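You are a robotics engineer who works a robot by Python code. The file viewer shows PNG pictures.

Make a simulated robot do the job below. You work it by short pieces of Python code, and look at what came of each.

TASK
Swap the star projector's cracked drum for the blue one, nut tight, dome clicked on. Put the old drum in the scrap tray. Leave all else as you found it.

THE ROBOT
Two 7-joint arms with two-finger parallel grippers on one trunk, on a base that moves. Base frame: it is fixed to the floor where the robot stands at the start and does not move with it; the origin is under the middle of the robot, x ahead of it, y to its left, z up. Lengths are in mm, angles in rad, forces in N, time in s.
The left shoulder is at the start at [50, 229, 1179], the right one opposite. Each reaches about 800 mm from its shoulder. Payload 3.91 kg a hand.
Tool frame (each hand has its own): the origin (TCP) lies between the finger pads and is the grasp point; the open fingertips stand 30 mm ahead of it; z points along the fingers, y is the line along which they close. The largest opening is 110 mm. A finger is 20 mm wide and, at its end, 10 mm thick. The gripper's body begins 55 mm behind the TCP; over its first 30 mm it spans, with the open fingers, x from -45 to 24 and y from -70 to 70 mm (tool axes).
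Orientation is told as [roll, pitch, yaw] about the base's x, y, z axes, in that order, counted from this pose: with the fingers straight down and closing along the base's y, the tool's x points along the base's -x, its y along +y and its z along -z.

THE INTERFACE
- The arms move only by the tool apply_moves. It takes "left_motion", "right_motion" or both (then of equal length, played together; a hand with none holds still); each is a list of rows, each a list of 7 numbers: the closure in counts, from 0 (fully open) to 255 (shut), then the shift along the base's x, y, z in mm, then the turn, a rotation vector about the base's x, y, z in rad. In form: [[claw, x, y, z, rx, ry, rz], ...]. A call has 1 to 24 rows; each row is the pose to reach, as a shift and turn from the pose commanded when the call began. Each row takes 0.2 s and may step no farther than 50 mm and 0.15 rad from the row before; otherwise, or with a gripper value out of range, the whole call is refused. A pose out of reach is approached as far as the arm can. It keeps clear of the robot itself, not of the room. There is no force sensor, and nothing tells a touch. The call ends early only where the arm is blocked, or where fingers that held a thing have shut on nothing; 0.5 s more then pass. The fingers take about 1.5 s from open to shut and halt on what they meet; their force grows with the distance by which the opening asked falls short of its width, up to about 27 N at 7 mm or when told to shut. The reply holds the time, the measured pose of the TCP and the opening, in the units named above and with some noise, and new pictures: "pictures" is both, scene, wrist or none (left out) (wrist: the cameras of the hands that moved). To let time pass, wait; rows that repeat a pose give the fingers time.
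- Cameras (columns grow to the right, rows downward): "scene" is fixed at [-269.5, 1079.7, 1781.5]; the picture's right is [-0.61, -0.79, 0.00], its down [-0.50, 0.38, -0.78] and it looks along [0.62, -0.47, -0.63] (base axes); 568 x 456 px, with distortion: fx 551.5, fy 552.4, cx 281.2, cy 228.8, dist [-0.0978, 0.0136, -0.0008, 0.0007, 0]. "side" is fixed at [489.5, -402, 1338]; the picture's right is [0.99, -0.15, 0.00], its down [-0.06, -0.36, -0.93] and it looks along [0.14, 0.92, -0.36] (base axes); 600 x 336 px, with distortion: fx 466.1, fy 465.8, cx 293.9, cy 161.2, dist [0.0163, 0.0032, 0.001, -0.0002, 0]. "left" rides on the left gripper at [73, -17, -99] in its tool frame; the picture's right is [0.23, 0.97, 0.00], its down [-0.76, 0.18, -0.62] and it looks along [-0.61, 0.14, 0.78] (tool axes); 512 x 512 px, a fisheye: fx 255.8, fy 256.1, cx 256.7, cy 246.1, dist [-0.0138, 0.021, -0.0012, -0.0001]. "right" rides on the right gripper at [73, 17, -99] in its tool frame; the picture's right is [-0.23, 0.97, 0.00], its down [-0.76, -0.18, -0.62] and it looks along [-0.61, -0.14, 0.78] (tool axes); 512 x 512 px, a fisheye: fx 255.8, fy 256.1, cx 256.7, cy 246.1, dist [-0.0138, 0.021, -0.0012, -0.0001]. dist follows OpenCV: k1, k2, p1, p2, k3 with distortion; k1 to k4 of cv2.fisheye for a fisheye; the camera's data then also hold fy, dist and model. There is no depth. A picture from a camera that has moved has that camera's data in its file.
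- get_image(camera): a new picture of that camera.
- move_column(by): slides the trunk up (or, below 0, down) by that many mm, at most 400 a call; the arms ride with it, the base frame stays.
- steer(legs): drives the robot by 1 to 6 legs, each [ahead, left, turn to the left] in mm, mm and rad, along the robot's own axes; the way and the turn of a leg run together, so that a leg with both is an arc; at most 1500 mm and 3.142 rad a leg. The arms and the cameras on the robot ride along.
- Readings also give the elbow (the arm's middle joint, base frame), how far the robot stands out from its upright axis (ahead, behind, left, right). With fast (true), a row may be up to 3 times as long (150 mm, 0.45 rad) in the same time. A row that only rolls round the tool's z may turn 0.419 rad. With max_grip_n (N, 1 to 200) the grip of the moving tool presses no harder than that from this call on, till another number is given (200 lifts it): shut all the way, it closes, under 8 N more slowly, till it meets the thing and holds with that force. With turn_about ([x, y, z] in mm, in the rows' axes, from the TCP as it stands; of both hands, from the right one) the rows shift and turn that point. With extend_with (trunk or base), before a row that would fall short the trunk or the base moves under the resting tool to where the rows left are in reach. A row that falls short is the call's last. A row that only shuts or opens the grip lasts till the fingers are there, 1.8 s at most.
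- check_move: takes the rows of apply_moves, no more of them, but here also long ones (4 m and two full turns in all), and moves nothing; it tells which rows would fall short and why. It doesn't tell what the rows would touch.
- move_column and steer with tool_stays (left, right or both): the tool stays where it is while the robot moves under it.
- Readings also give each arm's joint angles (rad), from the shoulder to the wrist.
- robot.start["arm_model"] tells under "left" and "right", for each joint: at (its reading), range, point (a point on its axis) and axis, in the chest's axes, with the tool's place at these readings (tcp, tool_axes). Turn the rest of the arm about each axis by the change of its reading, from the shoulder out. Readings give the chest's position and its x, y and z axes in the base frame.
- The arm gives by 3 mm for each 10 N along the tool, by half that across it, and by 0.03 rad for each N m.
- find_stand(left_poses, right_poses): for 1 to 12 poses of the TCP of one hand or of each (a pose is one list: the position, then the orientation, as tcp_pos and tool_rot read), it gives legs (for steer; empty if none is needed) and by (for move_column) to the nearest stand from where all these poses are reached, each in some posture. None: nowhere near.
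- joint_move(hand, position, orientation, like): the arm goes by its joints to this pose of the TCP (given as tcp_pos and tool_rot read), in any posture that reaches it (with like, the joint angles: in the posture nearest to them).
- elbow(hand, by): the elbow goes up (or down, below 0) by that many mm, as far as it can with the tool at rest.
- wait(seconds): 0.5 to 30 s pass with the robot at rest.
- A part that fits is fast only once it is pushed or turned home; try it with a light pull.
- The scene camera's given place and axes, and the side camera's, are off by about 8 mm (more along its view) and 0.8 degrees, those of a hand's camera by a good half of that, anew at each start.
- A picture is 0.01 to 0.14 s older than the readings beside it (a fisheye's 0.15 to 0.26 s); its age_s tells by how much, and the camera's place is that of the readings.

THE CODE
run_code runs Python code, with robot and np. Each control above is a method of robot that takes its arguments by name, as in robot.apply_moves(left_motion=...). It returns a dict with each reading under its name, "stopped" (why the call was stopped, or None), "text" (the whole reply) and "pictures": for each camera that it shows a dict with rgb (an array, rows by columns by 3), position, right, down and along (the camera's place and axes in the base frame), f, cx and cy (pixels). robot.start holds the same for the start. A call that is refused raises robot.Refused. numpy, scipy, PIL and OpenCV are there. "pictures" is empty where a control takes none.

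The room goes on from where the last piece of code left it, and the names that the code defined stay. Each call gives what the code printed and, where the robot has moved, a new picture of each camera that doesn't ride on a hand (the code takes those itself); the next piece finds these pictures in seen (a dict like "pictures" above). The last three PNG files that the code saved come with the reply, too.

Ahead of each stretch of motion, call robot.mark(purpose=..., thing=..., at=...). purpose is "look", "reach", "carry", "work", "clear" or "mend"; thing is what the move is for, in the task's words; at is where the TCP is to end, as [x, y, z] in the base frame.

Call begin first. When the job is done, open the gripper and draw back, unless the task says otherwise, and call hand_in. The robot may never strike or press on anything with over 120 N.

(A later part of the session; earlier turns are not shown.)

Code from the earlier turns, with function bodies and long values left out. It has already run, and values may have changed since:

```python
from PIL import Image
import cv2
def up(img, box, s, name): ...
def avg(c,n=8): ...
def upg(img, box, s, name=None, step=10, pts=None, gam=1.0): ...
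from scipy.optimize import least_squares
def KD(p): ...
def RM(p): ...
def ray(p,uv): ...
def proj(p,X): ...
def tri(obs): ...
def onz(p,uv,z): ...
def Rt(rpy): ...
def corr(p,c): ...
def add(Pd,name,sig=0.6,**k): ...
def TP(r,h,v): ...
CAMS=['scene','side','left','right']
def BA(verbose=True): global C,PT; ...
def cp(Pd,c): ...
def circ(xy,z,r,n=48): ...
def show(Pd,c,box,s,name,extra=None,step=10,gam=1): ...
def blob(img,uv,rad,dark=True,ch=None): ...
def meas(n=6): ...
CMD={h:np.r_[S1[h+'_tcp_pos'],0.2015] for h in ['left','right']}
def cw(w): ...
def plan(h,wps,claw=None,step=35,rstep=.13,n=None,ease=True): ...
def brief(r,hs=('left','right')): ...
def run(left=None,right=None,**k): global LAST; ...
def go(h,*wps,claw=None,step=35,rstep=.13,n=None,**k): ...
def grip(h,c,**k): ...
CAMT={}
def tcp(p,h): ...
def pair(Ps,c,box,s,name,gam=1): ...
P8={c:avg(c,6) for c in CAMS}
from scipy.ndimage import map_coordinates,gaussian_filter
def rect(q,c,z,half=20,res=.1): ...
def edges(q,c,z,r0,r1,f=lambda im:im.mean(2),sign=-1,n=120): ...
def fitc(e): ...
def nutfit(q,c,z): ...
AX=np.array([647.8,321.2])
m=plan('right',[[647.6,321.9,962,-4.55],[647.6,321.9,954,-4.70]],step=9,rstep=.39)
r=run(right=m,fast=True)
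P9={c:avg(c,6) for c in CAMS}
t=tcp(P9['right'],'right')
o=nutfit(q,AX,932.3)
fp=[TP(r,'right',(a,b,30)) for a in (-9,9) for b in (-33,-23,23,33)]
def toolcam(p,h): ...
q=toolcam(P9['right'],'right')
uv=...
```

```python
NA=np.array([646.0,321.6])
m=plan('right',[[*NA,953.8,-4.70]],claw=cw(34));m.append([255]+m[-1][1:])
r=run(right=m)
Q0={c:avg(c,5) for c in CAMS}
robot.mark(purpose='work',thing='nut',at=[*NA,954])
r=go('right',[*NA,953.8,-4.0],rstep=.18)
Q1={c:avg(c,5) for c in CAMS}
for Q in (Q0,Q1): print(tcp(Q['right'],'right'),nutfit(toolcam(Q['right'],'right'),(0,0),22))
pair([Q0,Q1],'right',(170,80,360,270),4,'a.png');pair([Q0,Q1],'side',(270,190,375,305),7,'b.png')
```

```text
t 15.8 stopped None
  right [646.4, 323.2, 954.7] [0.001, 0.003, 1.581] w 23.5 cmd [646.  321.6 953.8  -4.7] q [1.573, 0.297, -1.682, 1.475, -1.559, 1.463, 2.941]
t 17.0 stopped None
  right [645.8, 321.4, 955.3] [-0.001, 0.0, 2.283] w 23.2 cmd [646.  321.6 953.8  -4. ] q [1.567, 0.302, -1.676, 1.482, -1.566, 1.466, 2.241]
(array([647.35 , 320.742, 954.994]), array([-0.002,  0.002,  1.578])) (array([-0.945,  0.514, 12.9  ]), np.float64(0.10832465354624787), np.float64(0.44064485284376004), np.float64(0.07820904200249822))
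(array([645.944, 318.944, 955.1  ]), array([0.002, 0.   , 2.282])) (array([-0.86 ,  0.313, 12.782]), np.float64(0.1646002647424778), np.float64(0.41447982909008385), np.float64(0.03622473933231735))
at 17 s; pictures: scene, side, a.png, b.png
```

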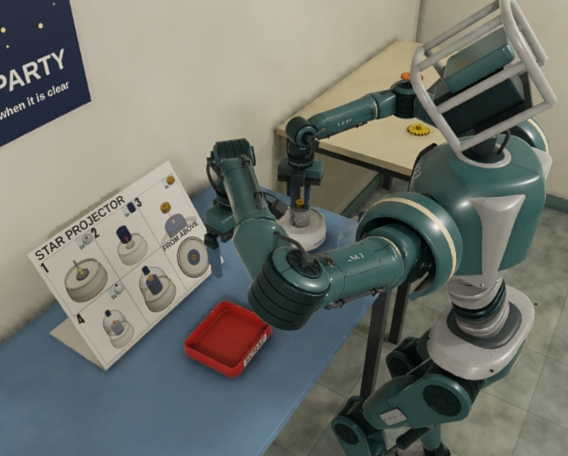

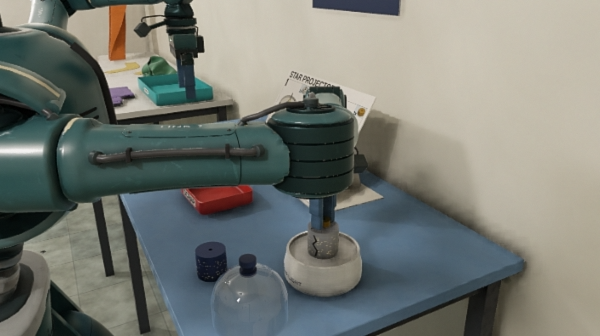

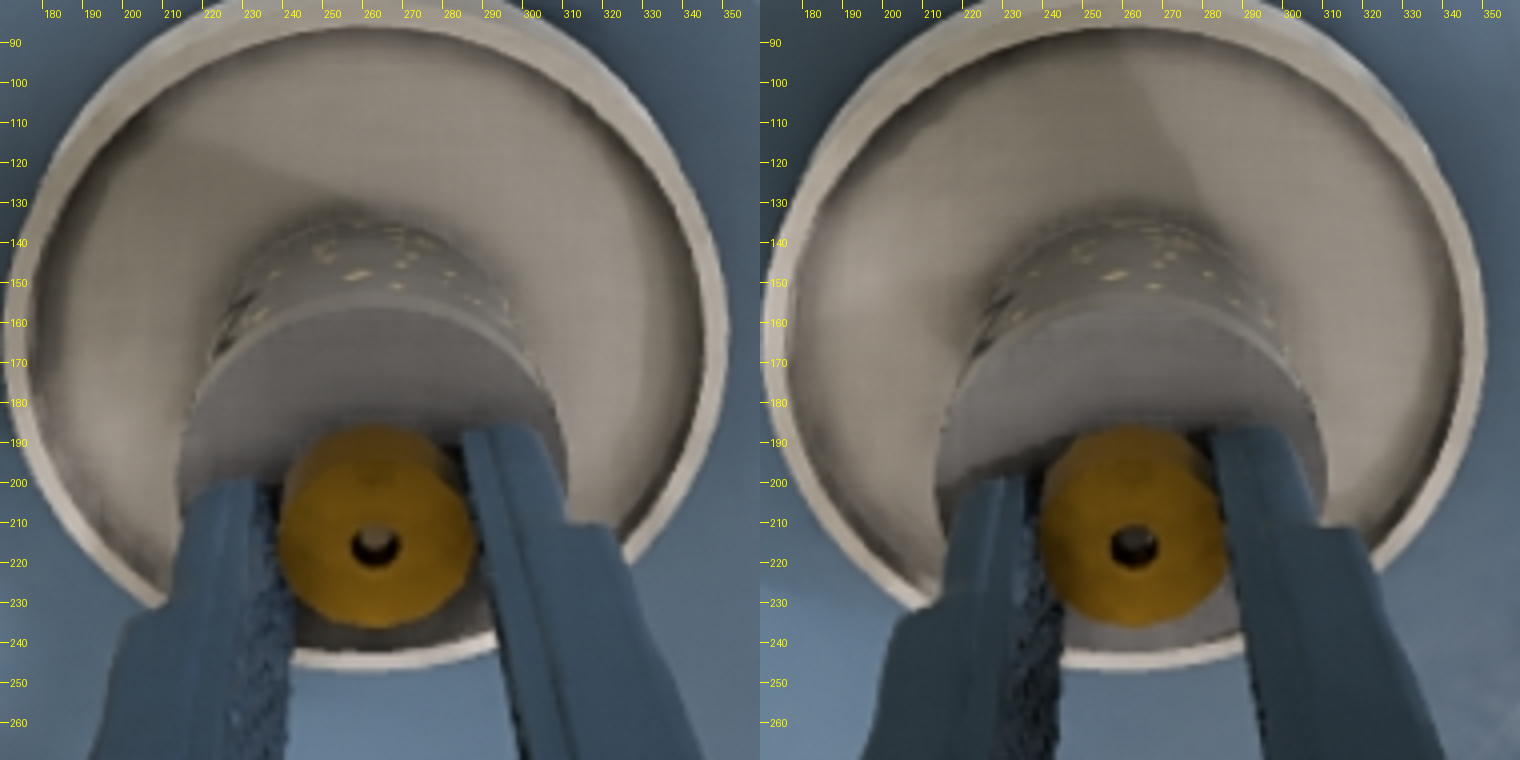

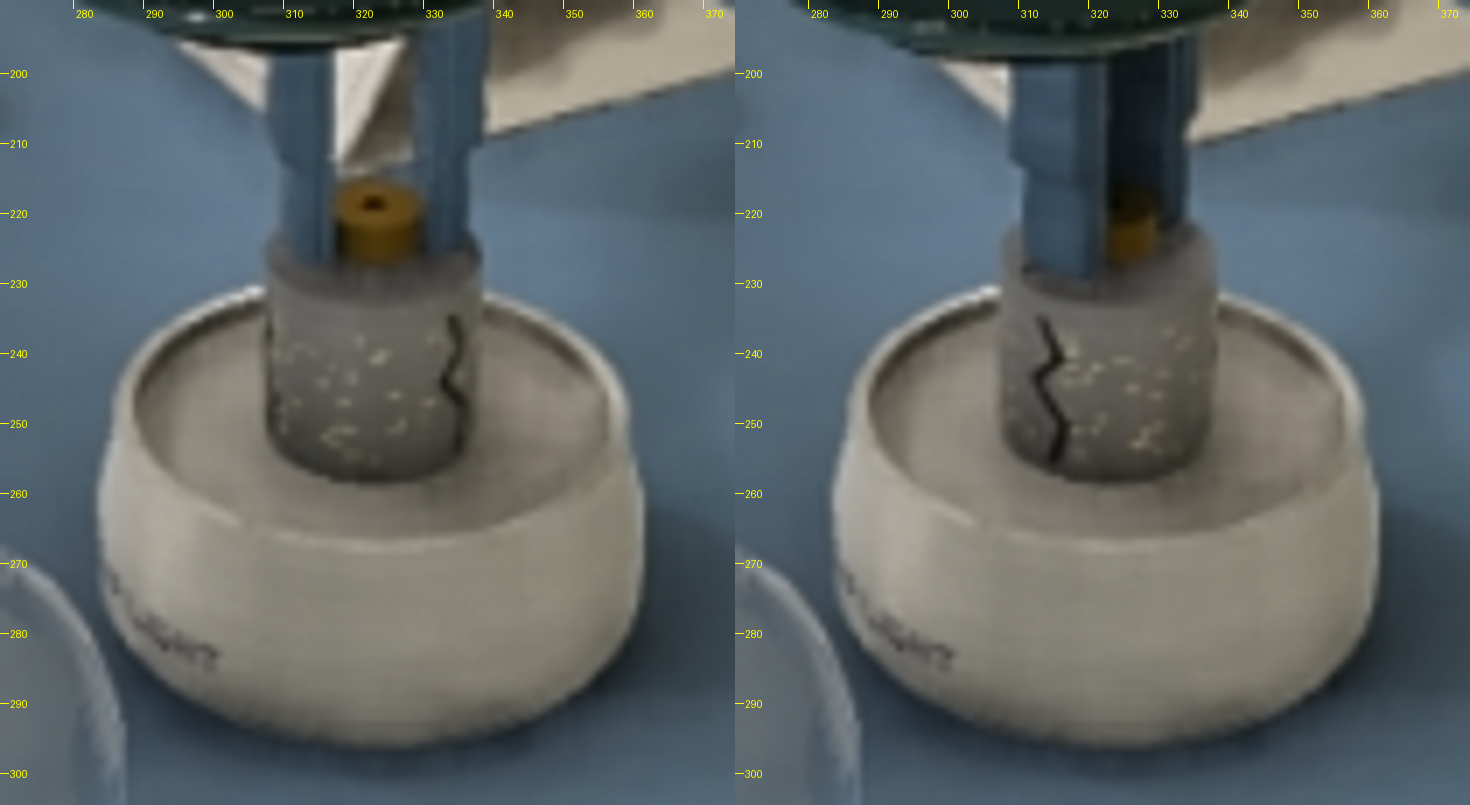

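```python
pair([P9,Q0,Q1],'right',(250,202,278,228),18,'a.png',gam=.6)
pair([P9,Q0,Q1],'left',(10,185,50,230),13,'b.png',gam=.6)
pair([P9,Q0,Q1],'side',(302,205,342,240),13,'c.png',gam=.6)
```

```text
at 17 s; pictures: a.png, b.png, c.png
```

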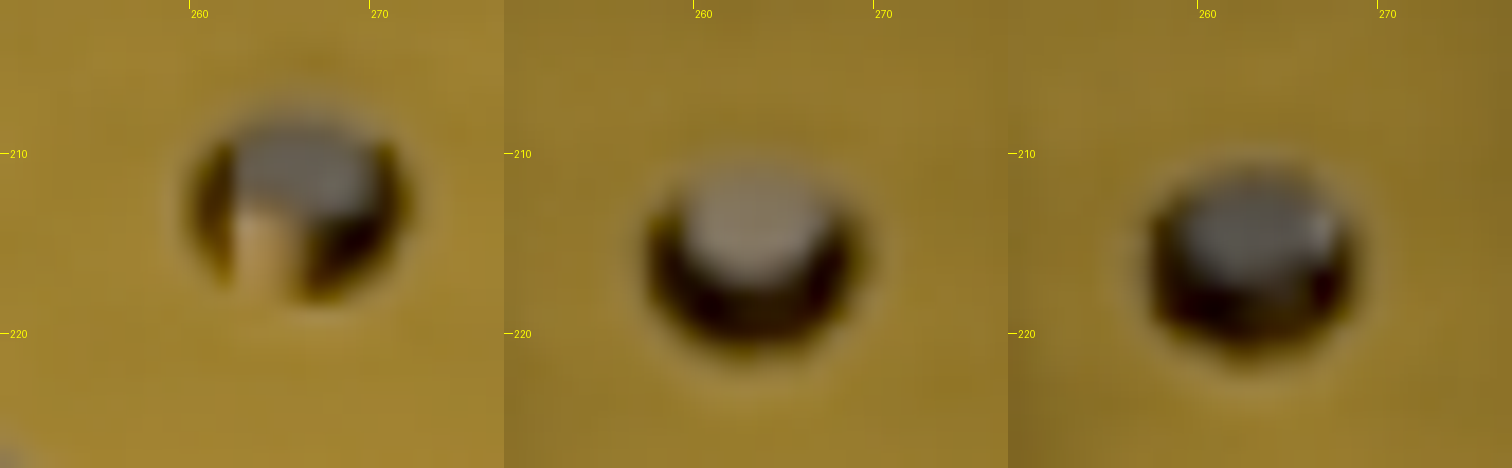

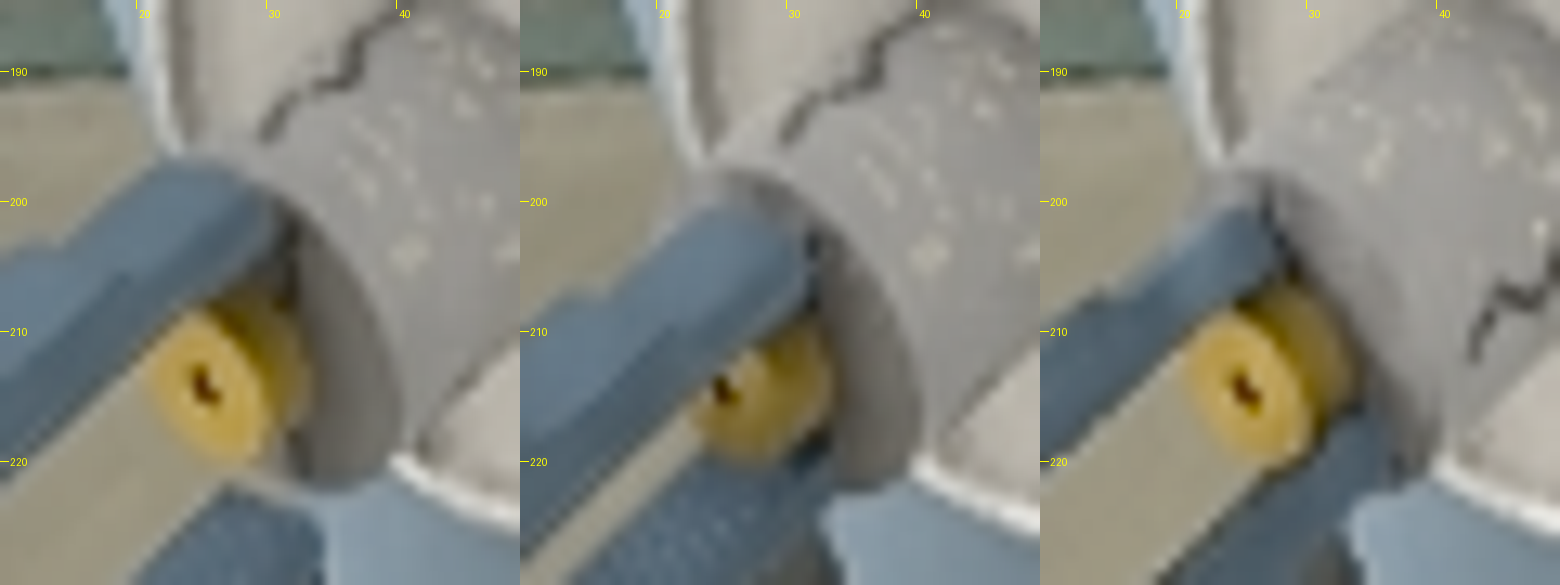

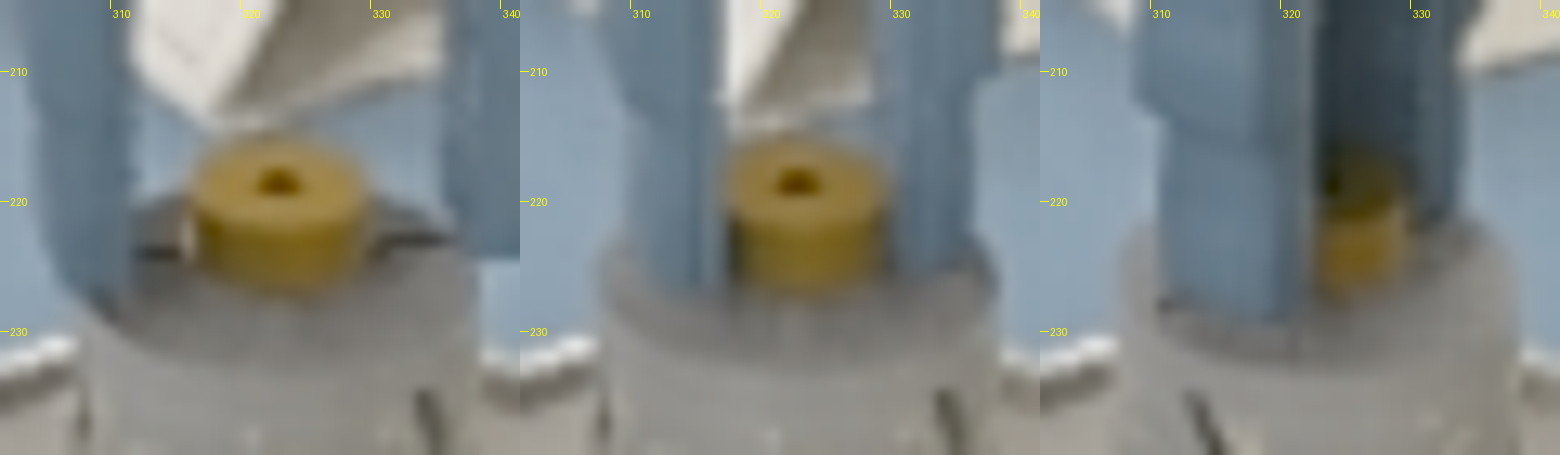

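```python
robot.mark(purpose='work',thing='nut',at=[*NA,955.5])
r=go('right',[*NA,954.6,-3.65],[646.5,321.3,955.6,-1.56],rstep=.36,fast=True)
Q2={c:avg(c,5) for c in CAMS}
print(tcp(Q2['right'],'right'),nutfit(toolcam(Q2['right'],'right'),(0,0),22))
pair([Q0,Q2],'right',(200,120,330,250),6,'a.png',gam=.7);pair([Q0,Q2],'side',(280,200,365,300),9,'b.png')
pair([Q0,Q1,Q2],'right',(250,202,278,228),18,'c.png',gam=.6)
```

```text
t 18.9 stopped None
  right [647.0, 319.6, 955.3] [0.001, -0.003, -1.558] w 23.2 cmd [646.5  321.3  955.6   -1.56] q [1.555, 0.305, -1.656, 1.484, -1.58, 1.484, -0.202]
(array([646.584, 317.978, 955.313]), array([ 0.   , -0.004, -1.558])) (array([-0.838,  0.332, 12.822]), np.float64(0.25659379445131947), np.float64(0.4197919315127995), np.float64(0.022025059528354173))
at 19 s; pictures: scene, side, a.png, b.png, c.png
```

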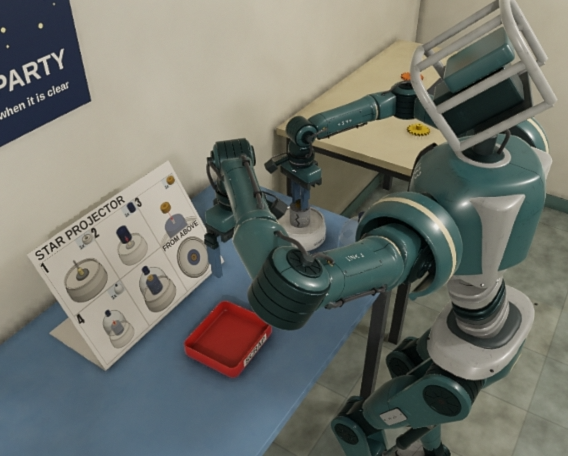

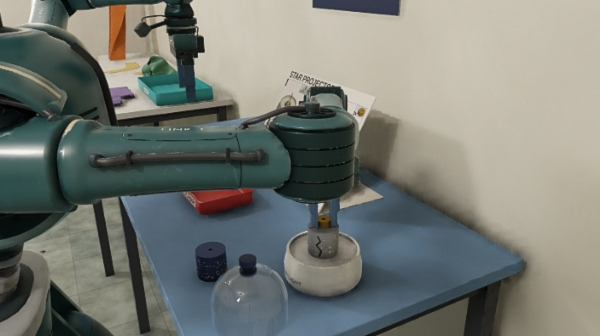

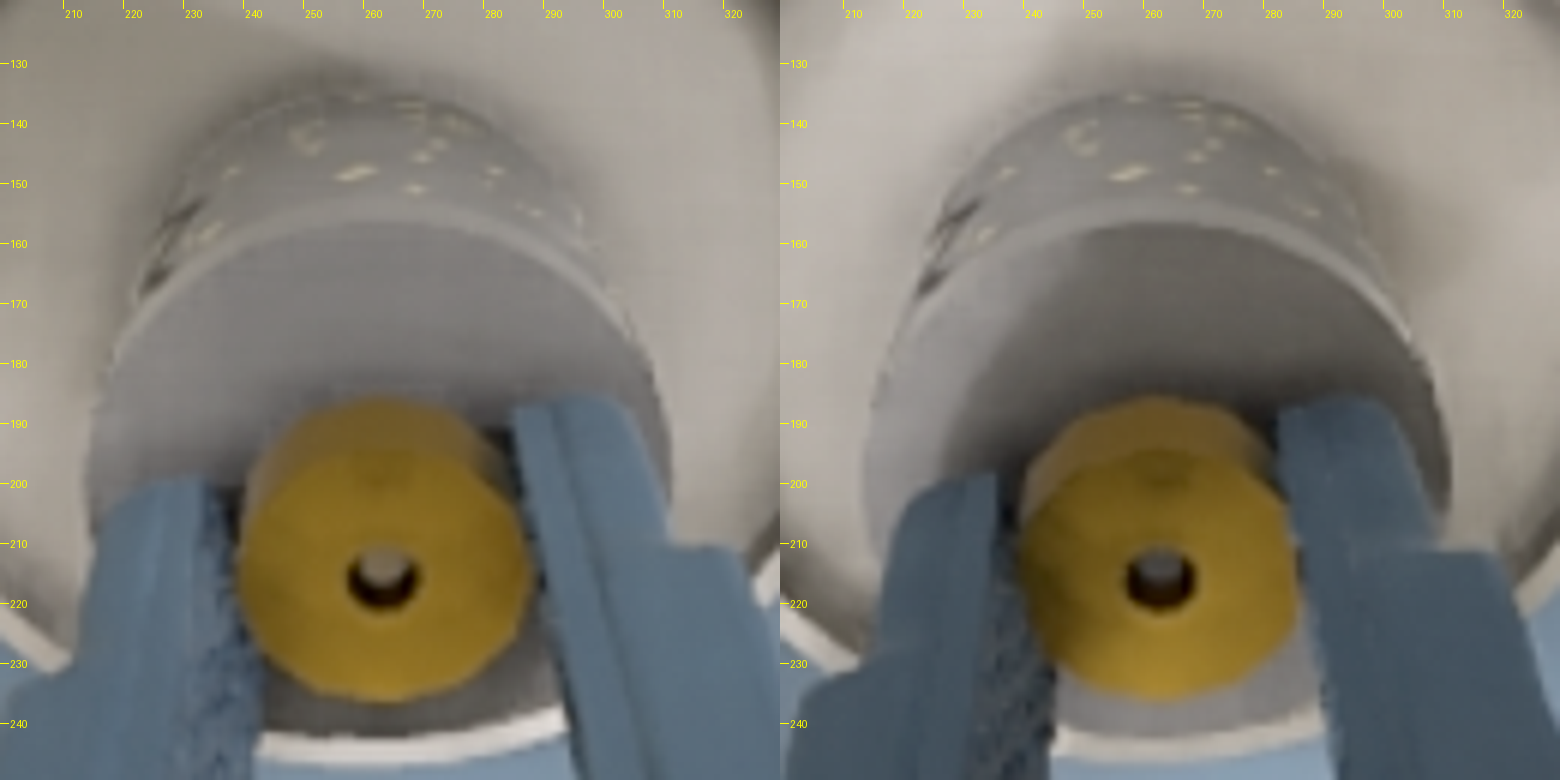

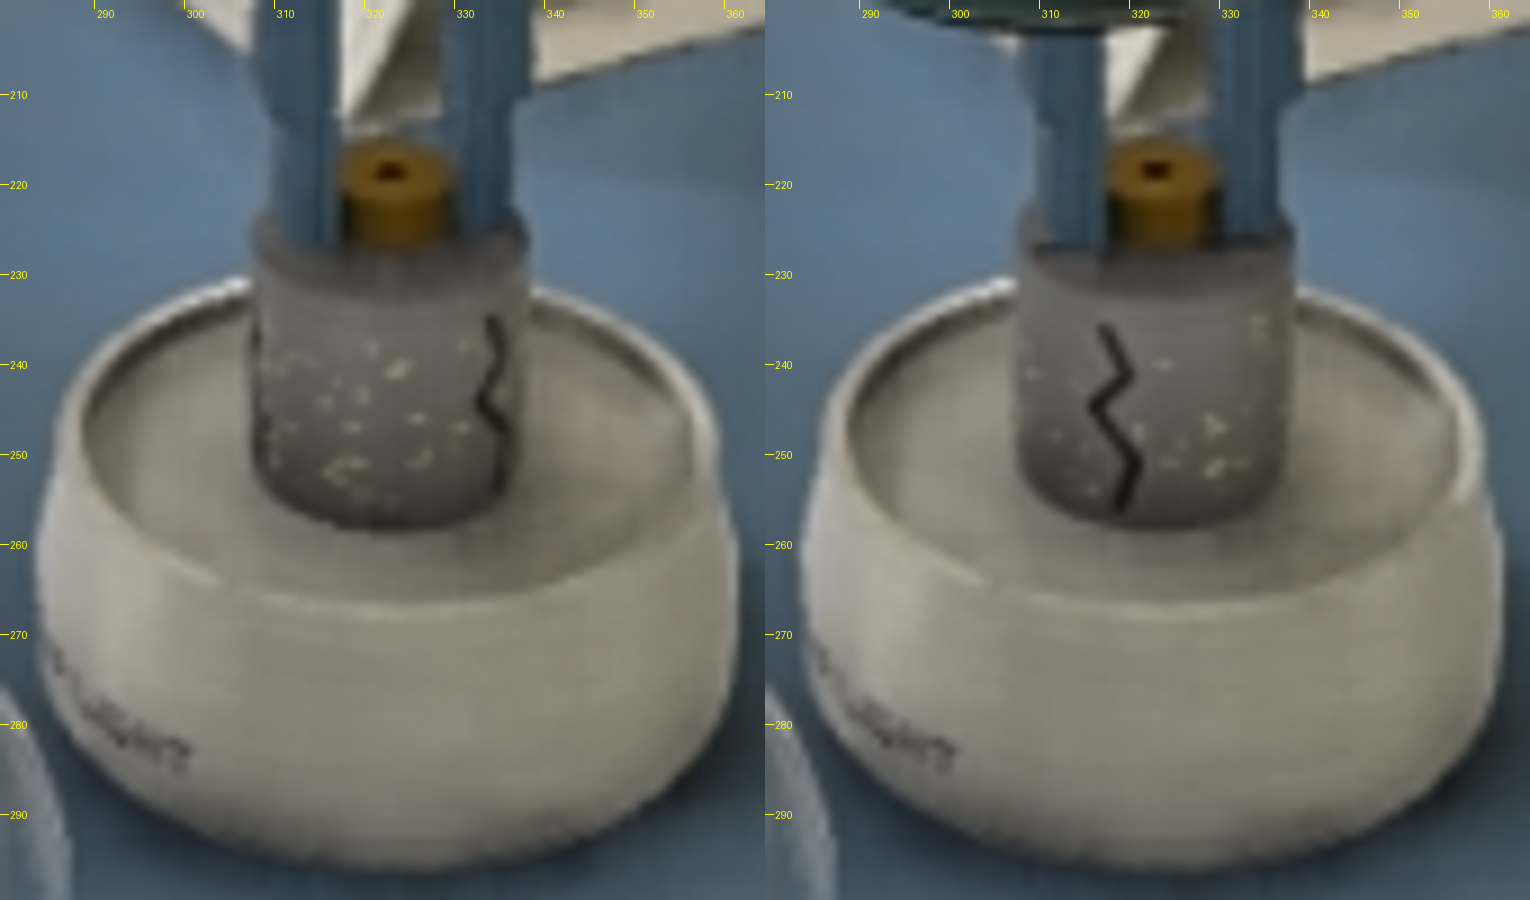

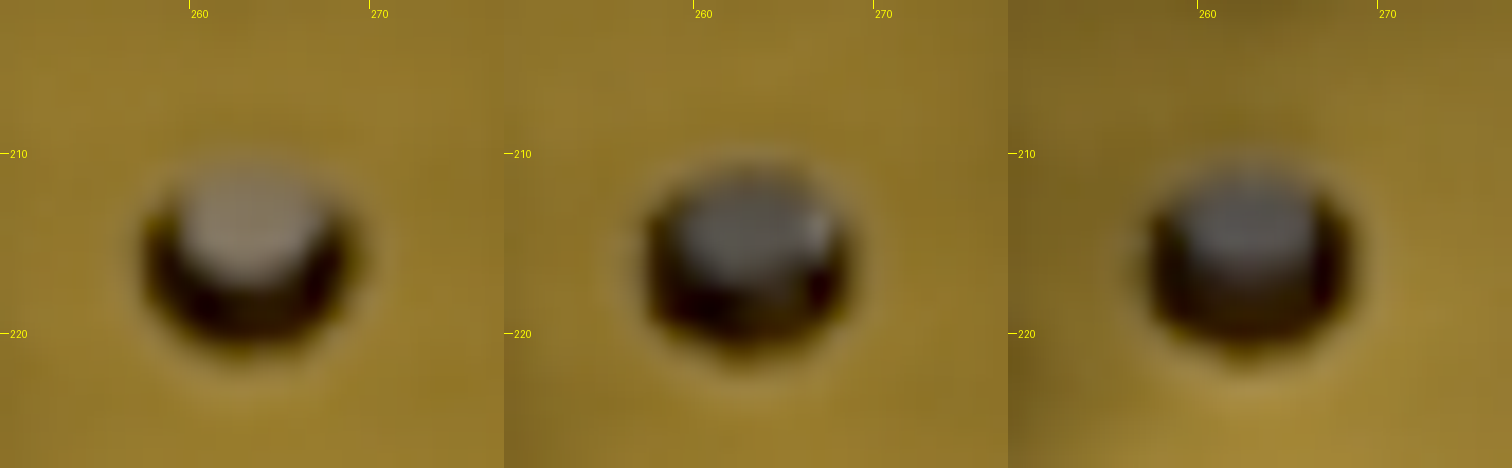

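```python
for n,Q in (('P9',P9),('Q0',Q0),('Q1',Q1),('Q2',Q2)):
    q=toolcam(Q['right'],'right')
    e=edges(q,(0,0),82,60,66.5,sign=1,n=180);e=e[(e[:,2]<1.9)|(e[:,2]>4.5)|(abs(e[:,2]-3.3)<.25)]
    g=Q['side']['rgb'].astype(float).mean(2)
    def vedge(x0,x1,y0,y1,sg):
        p=np.clip(sg*np.diff(g[y0:y1,x0:x1].mean(1)),0,None)**2;return round(y0+.5+(p*np.arange(len(p))).sum()/p.sum(),2)
    im=Q['left']['rgb'].astype(float)
    print(n,'rim',fitc(e)[0],'side hole',blob(Q['side']['rgb'],(323,218.5),2.5,ch=0),'drum bottom',vedge(319,327,255,262,1),'rim',vedge(318,328,263,269,1),'left hole',blob(Q['left']['rgb'],(25.3,214.2),2.2,ch=0))
pair([Q0,Q1,Q2],'left',(5,165,75,235),8,'b.png',gam=.6)
```

```text
P9 rim [-0.278  1.803 62.283] side hole [323.    218.641] drum bottom 258.71 rim 266.37 left hole [ 25.215 214.302]
Q0 rim [-1.322  0.023 63.272] side hole [322.933 218.636] drum bottom 258.72 rim 266.45 left hole [ 24.517 213.735]
Q1 rim [-1.315 -0.288 63.315] side hole [324.146 216.74 ] drum bottom 258.72 rim 266.46 left hole [ 25.299 214.642]
Q2 rim [-1.089 -0.205 63.187] side hole [322.955 218.433] drum bottom 258.62 rim 266.44 left hole [ 24.902 214.561]
at 19 s; pictures: b.png
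```

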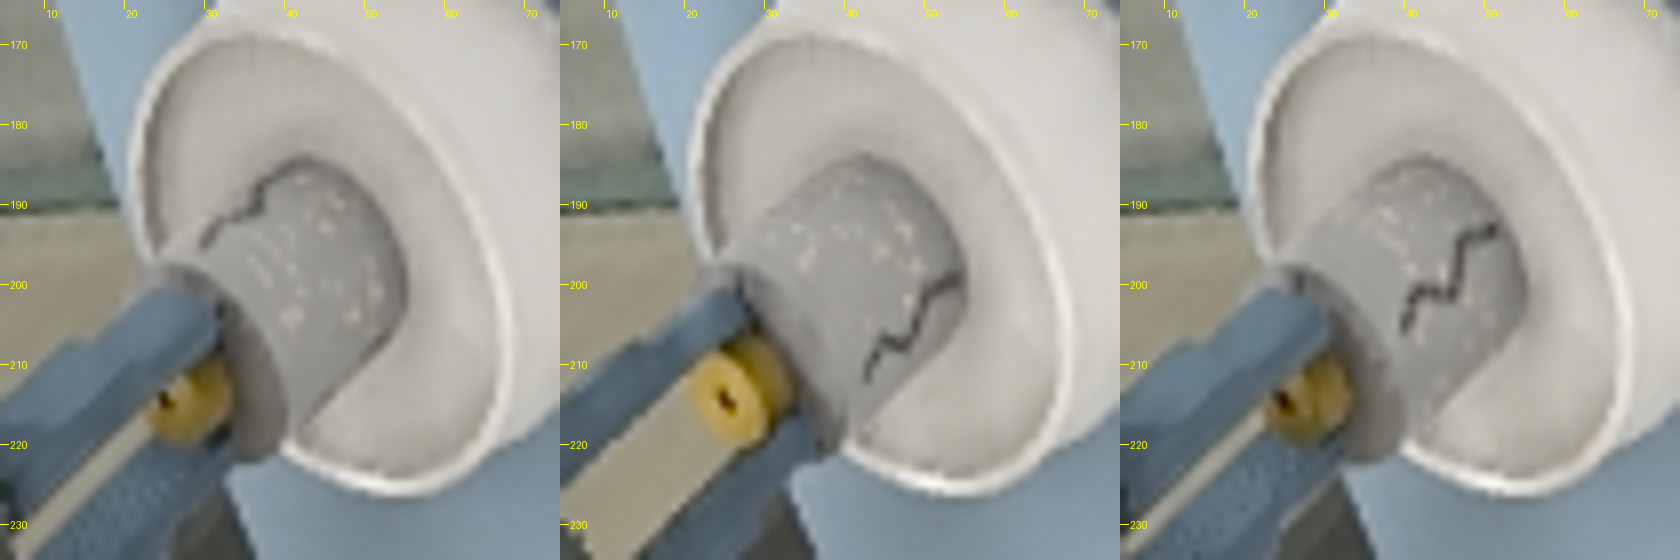

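```python
def rim(Q,h='right',z=82):
    q=toolcam(Q[h],h)
    e=edges(q,(0,0),z,59.5,66,sign=1,n=180);e=e[(e[:,2]<1.9)|(e[:,2]>4.5)|(abs(e[:,2]-3.3)<.25)]
    return fitc(e)[0]
r=go('right',[646.5,321.3,955.6,1.06],rstep=.4);print([l for l in r['text'].split('\n') if 'allow' in l])
Q3={c:avg(c,5) for c in CAMS}
print(tcp(Q3['right'],'right'),nutfit(toolcam(Q3['right'],'right'),(0,0),22),rim(Q3))
pair([Q2,Q3],'right',(200,120,330,250),6,'a.png',gam=.7);pair([Q2,Q3],'side',(280,200,365,300),9,'b.png')
pair([Q0,Q2,Q3],'right',(250,202,278,228),18,'c.png',gam=.6)
```

```text
t 20.6 stopped None
  right [647.3, 320.9, 954.9] [0.0, -0.003, 1.061] w 23.2 cmd [646.5  321.3  955.6    1.06] q [1.555, 0.307, -1.653, 1.484, -1.58, 1.478, -2.822]
["right joints allow a turn about the tool's z of: [5.76, -0.175]"]
(array([645.975, 320.242, 955.58 ]), array([ 0.001, -0.005,  1.061])) (array([-1.009,  0.327, 12.826]), np.float64(0.18077361761009936), np.float64(0.4012244984204264), np.float64(0.036384019834353326)) [-0.851 -0.309 63.102]
at 21 s; pictures: scene, side, a.png, b.png, c.png
```

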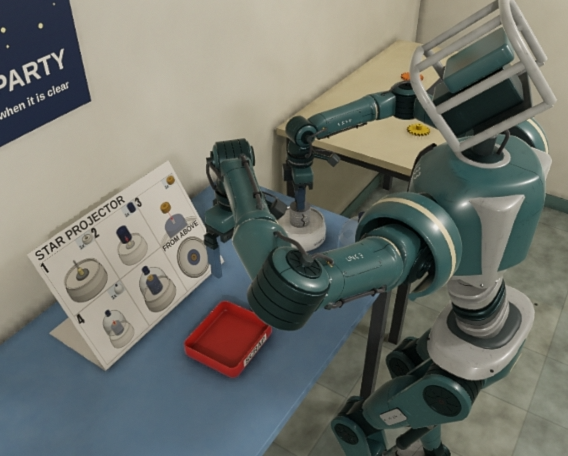

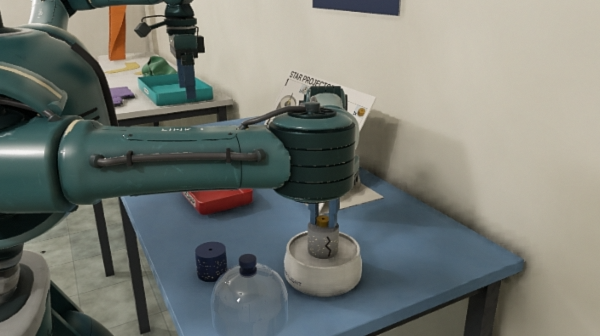

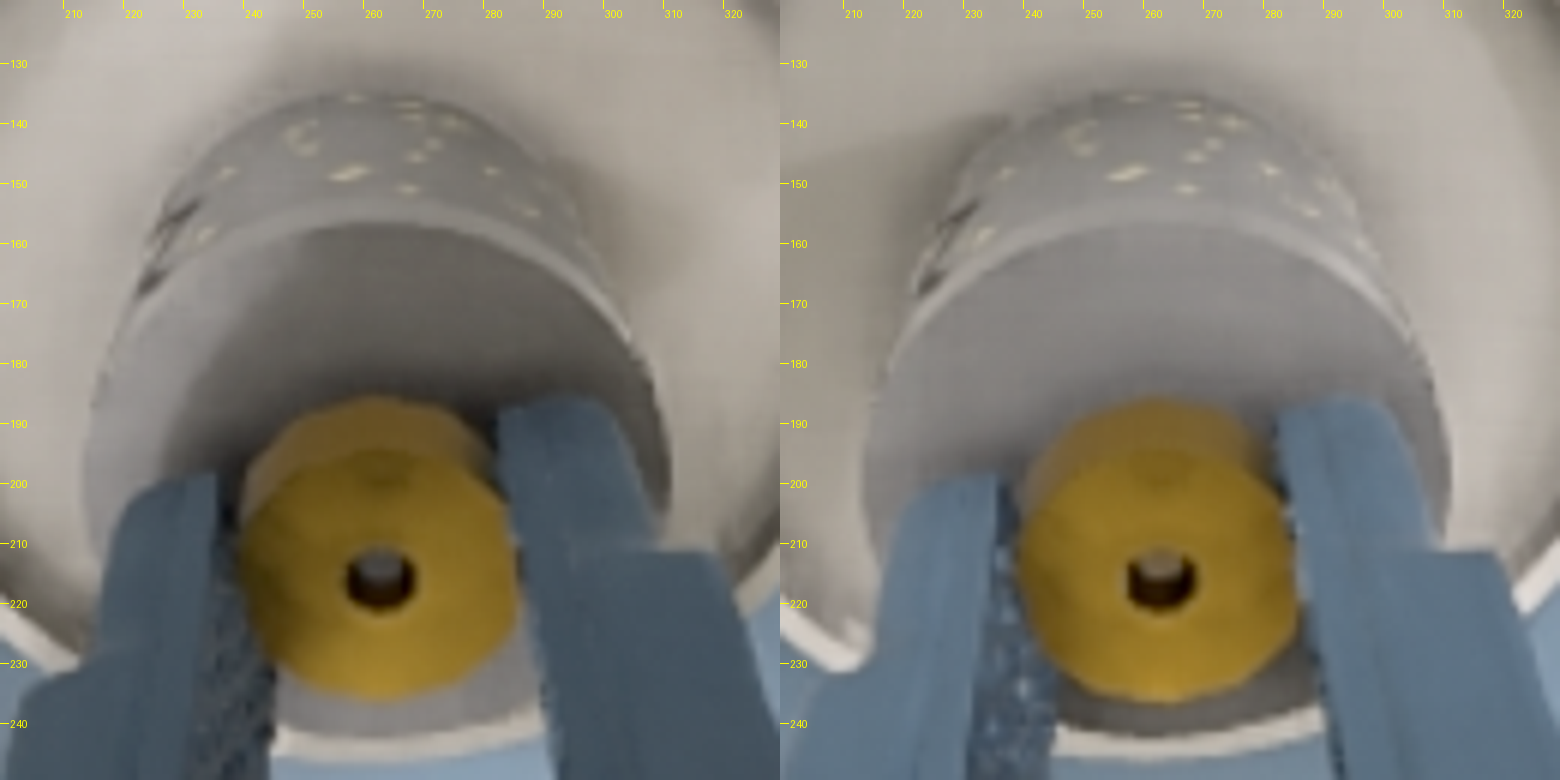

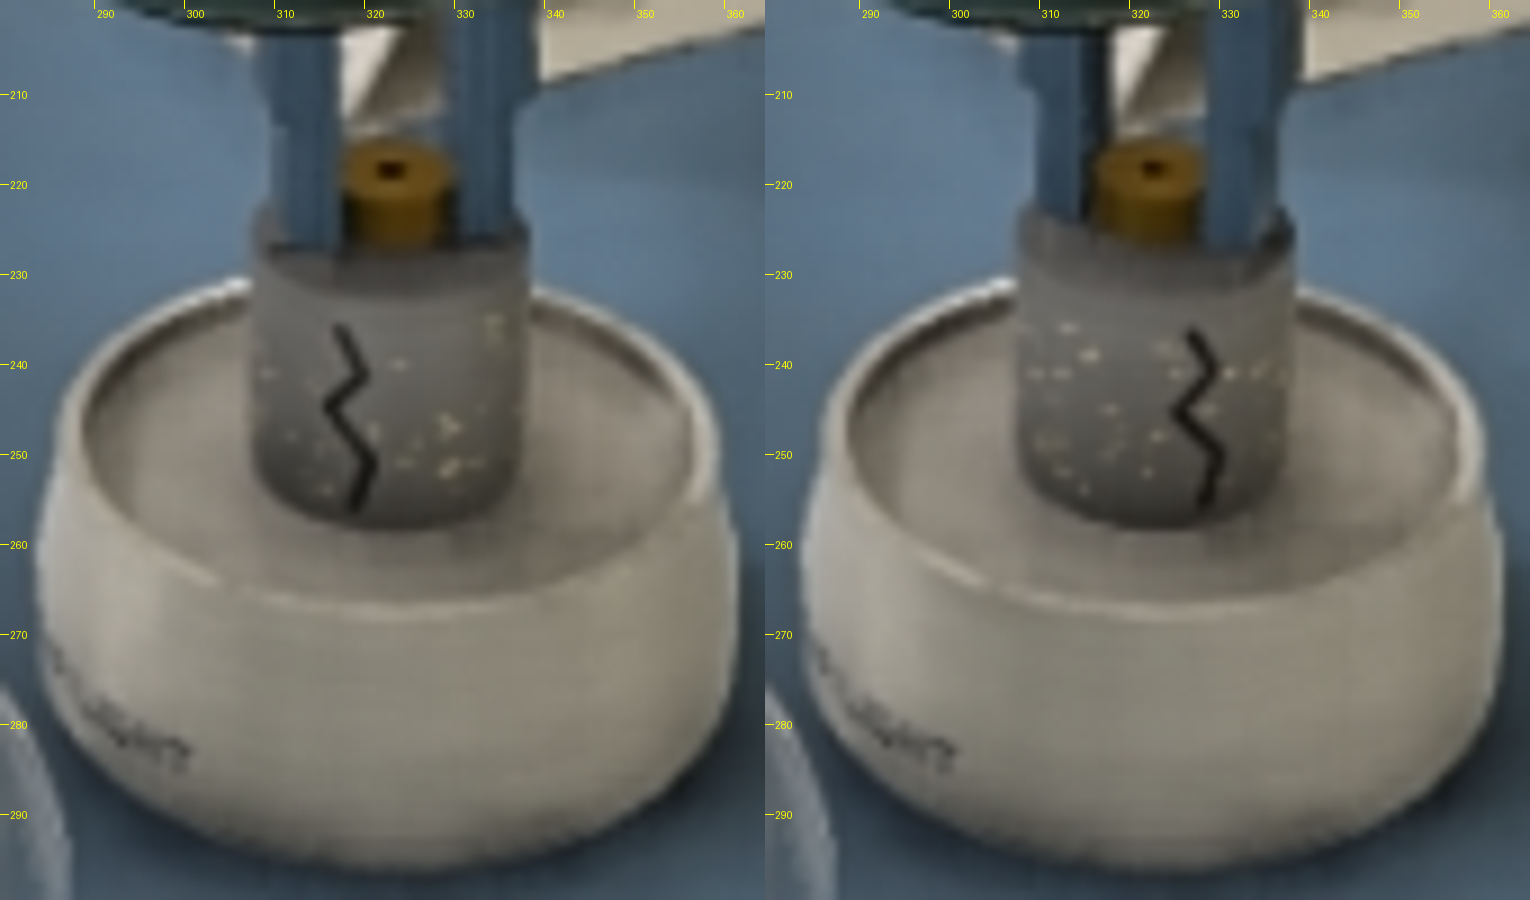

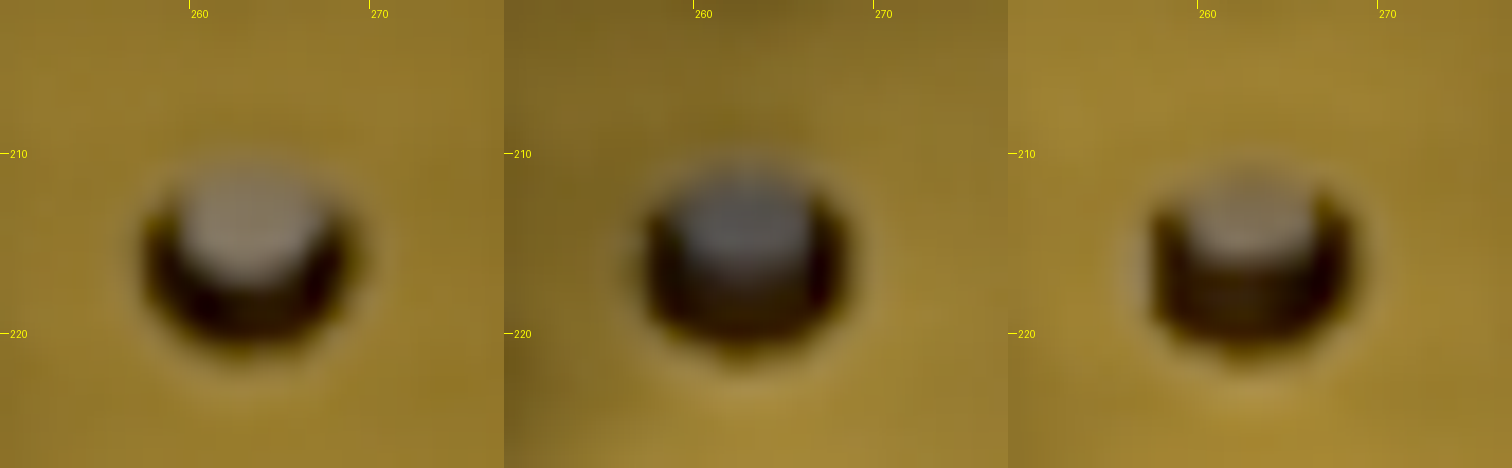

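```python
robot.mark(purpose='work',thing='nut',at=[646.5,321.3,957.3])
r=go('right',[646.5,321.3,957.3,1.06])
Q4={c:avg(c,5) for c in CAMS}
print(tcp(Q4['right'],'right'),nutfit(toolcam(Q4['right'],'right'),(0,0),22),rim(Q4))
def sidem(Q):
    g=Q['side']['rgb'].astype(float).mean(2)
    def vedge(x0,x1,y0,y1,sg):
        p=np.clip(sg*np.diff(g[y0:y1,x0:x1].mean(1)),0,None)**2;return round(y0+.5+(p*np.arange(len(p))).sum()/p.sum(),2)
    def hedge(x0,x1,y0,y1,sg):
        p=np.clip(sg*np.diff(g[y0:y1,x0:x1].mean(0)),0,None)**2;return round(x0+.5+(p*np.arange(len(p))).sum()/p.sum(),2)
    print('side hole',blob(Q['side']['rgb'],(323,218),2.5,ch=0),'drum bottom',vedge(319,327,255,262,1),'rim',vedge(318,328,263,269,1),'foot',vedge(318,328,293,300,-1),'left',hedge(279,288,258,266,1))
for Q in (Q0,Q2,Q3,Q4): sidem(Q)
pair([Q3,Q4],'right',(200,120,330,250),6,'a.png',gam=.7)
pair([Q0,Q3,Q4],'right',(250,202,278,228),18,'c.png',gam=.6)
```

```text
t 21.0 stopped None
  right [647.3, 320.9, 954.9] [0.002, -0.002, 1.065] w 23.2 cmd [646.5  321.3  957.3    1.06] q [1.555, 0.307, -1.653, 1.484, -1.578, 1.478, -2.826]
(array([645.994, 320.203, 955.58 ]), array([ 0.002, -0.005,  1.062])) (array([-0.964,  0.283, 12.843]), np.float64(0.1911870523373418), np.float64(0.40879685272571087), np.float64(0.050059701575632144)) [-0.787 -0.299 63.091]
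side hole [322.933 218.636] drum bottom 258.72 rim 266.45 foot 295.7 left 283.56
side hole [322.955 218.433] drum bottom 258.62 rim 266.44 foot 295.69 left 283.6
side hole [322.653 218.263] drum bottom 258.51 rim 266.43 foot 295.7 left 283.59
side hole [322.667 218.265] drum bottom 258.51 rim 266.43 foot 295.7 left 283.59
at 21 s; pictures: scene, side, a.png, c.png
```

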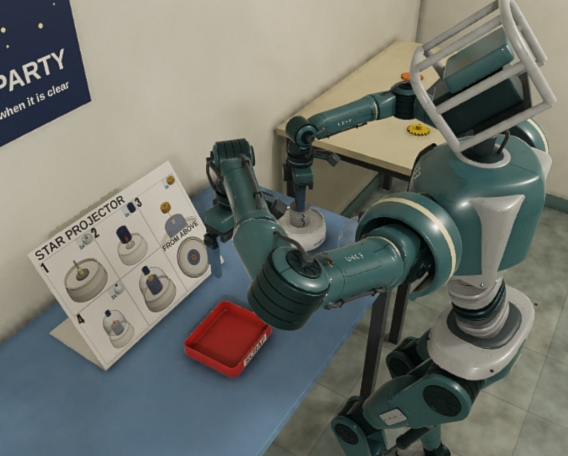

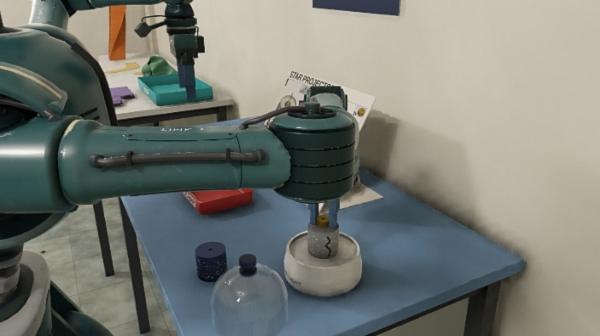

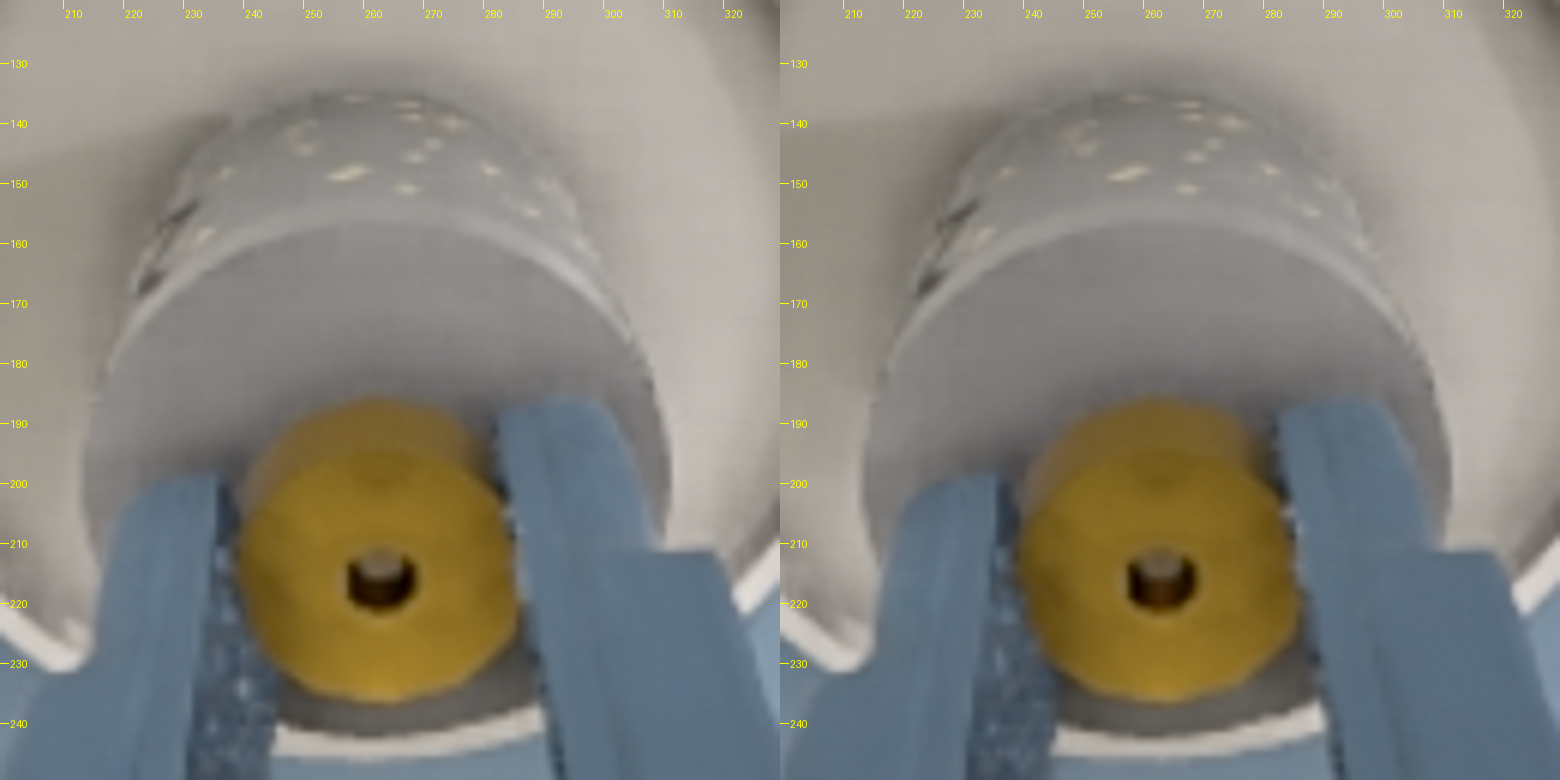

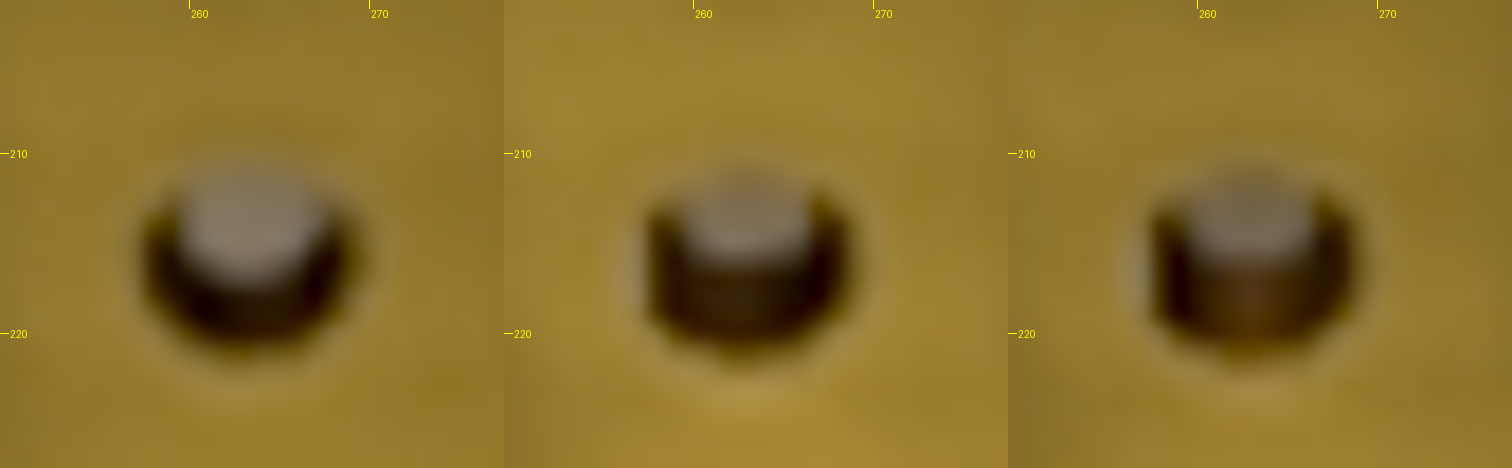

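```python
def stroke(zn,up=2.7):
    robot.mark(purpose='reach',thing='nut',at=[*NA,zn])
    dz=zn-CMD['right'][2]
    m=[[cw(35),0,0,dz,0,0,0]]+[[cw(35),0,0,dz,0,0,float(a)] for a in np.linspace(0,-4.70-CMD['right'][3],15)[1:]]
    d=NA-CMD['right'][:2];m[-1][1:3]=[float(v) for v in d];m.append([255]+m[-1][1:])
    run(right=m,fast=True)
    A={c:avg(c,3) for c in ['right','side']}
    print(nutfit(toolcam(A['right'],'right'),(0,0),22)[0],rim(A));sidem(A)
    robot.mark(purpose='work',thing='nut',at=[646.5,321.3,zn+up])
    go('right',[646.5,321.3,zn+up*.5,-3.4],[646.5,321.3,zn+up,1.06],rstep=.415,fast=True)
    B={c:avg(c,4) for c in ['right','side','left']}
    print(nutfit(toolcam(B['right'],'right'),(0,0),22)[0],rim(B));sidem(B)
    pair([A,B],'right',(200,120,330,250),6,'a.png',gam=.7)
    pair([Q0,A,B],'right',(250,202,278,228),18,'c.png',gam=.6)
    return A,B
A2,B2=stroke(954.7)
```

```text
t 24.5 stopped None
  right [647.0, 321.3, 955.0] [-0.001, -0.002, 1.583] w 24.3 cmd [646.  321.6 954.7  -4.7] q [1.571, 0.302, -1.677, 1.482, -1.56, 1.464, 2.941]
[ 0.599  0.178 14.466] [-1.096 -0.531 63.199]
side hole [322.762 218.293] drum bottom 258.69 rim 266.41 foot 295.68 left 283.59
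t 27.8 stopped None
  right [647.3, 321.3, 956.1] [0.0, 0.001, 1.06] w 23.3 cmd [646.5  321.3  957.4    1.06] q [1.553, 0.305, -1.649, 1.482, -1.58, 1.489, -2.822]
[-0.211  0.231 14.782] [-2.295 -0.178 62.86 ]
side hole [322.857 217.744] drum bottom 258.72 rim 266.45 foot 295.72 left 283.62
at 28 s; pictures: scene, side, a.png, c.png
```

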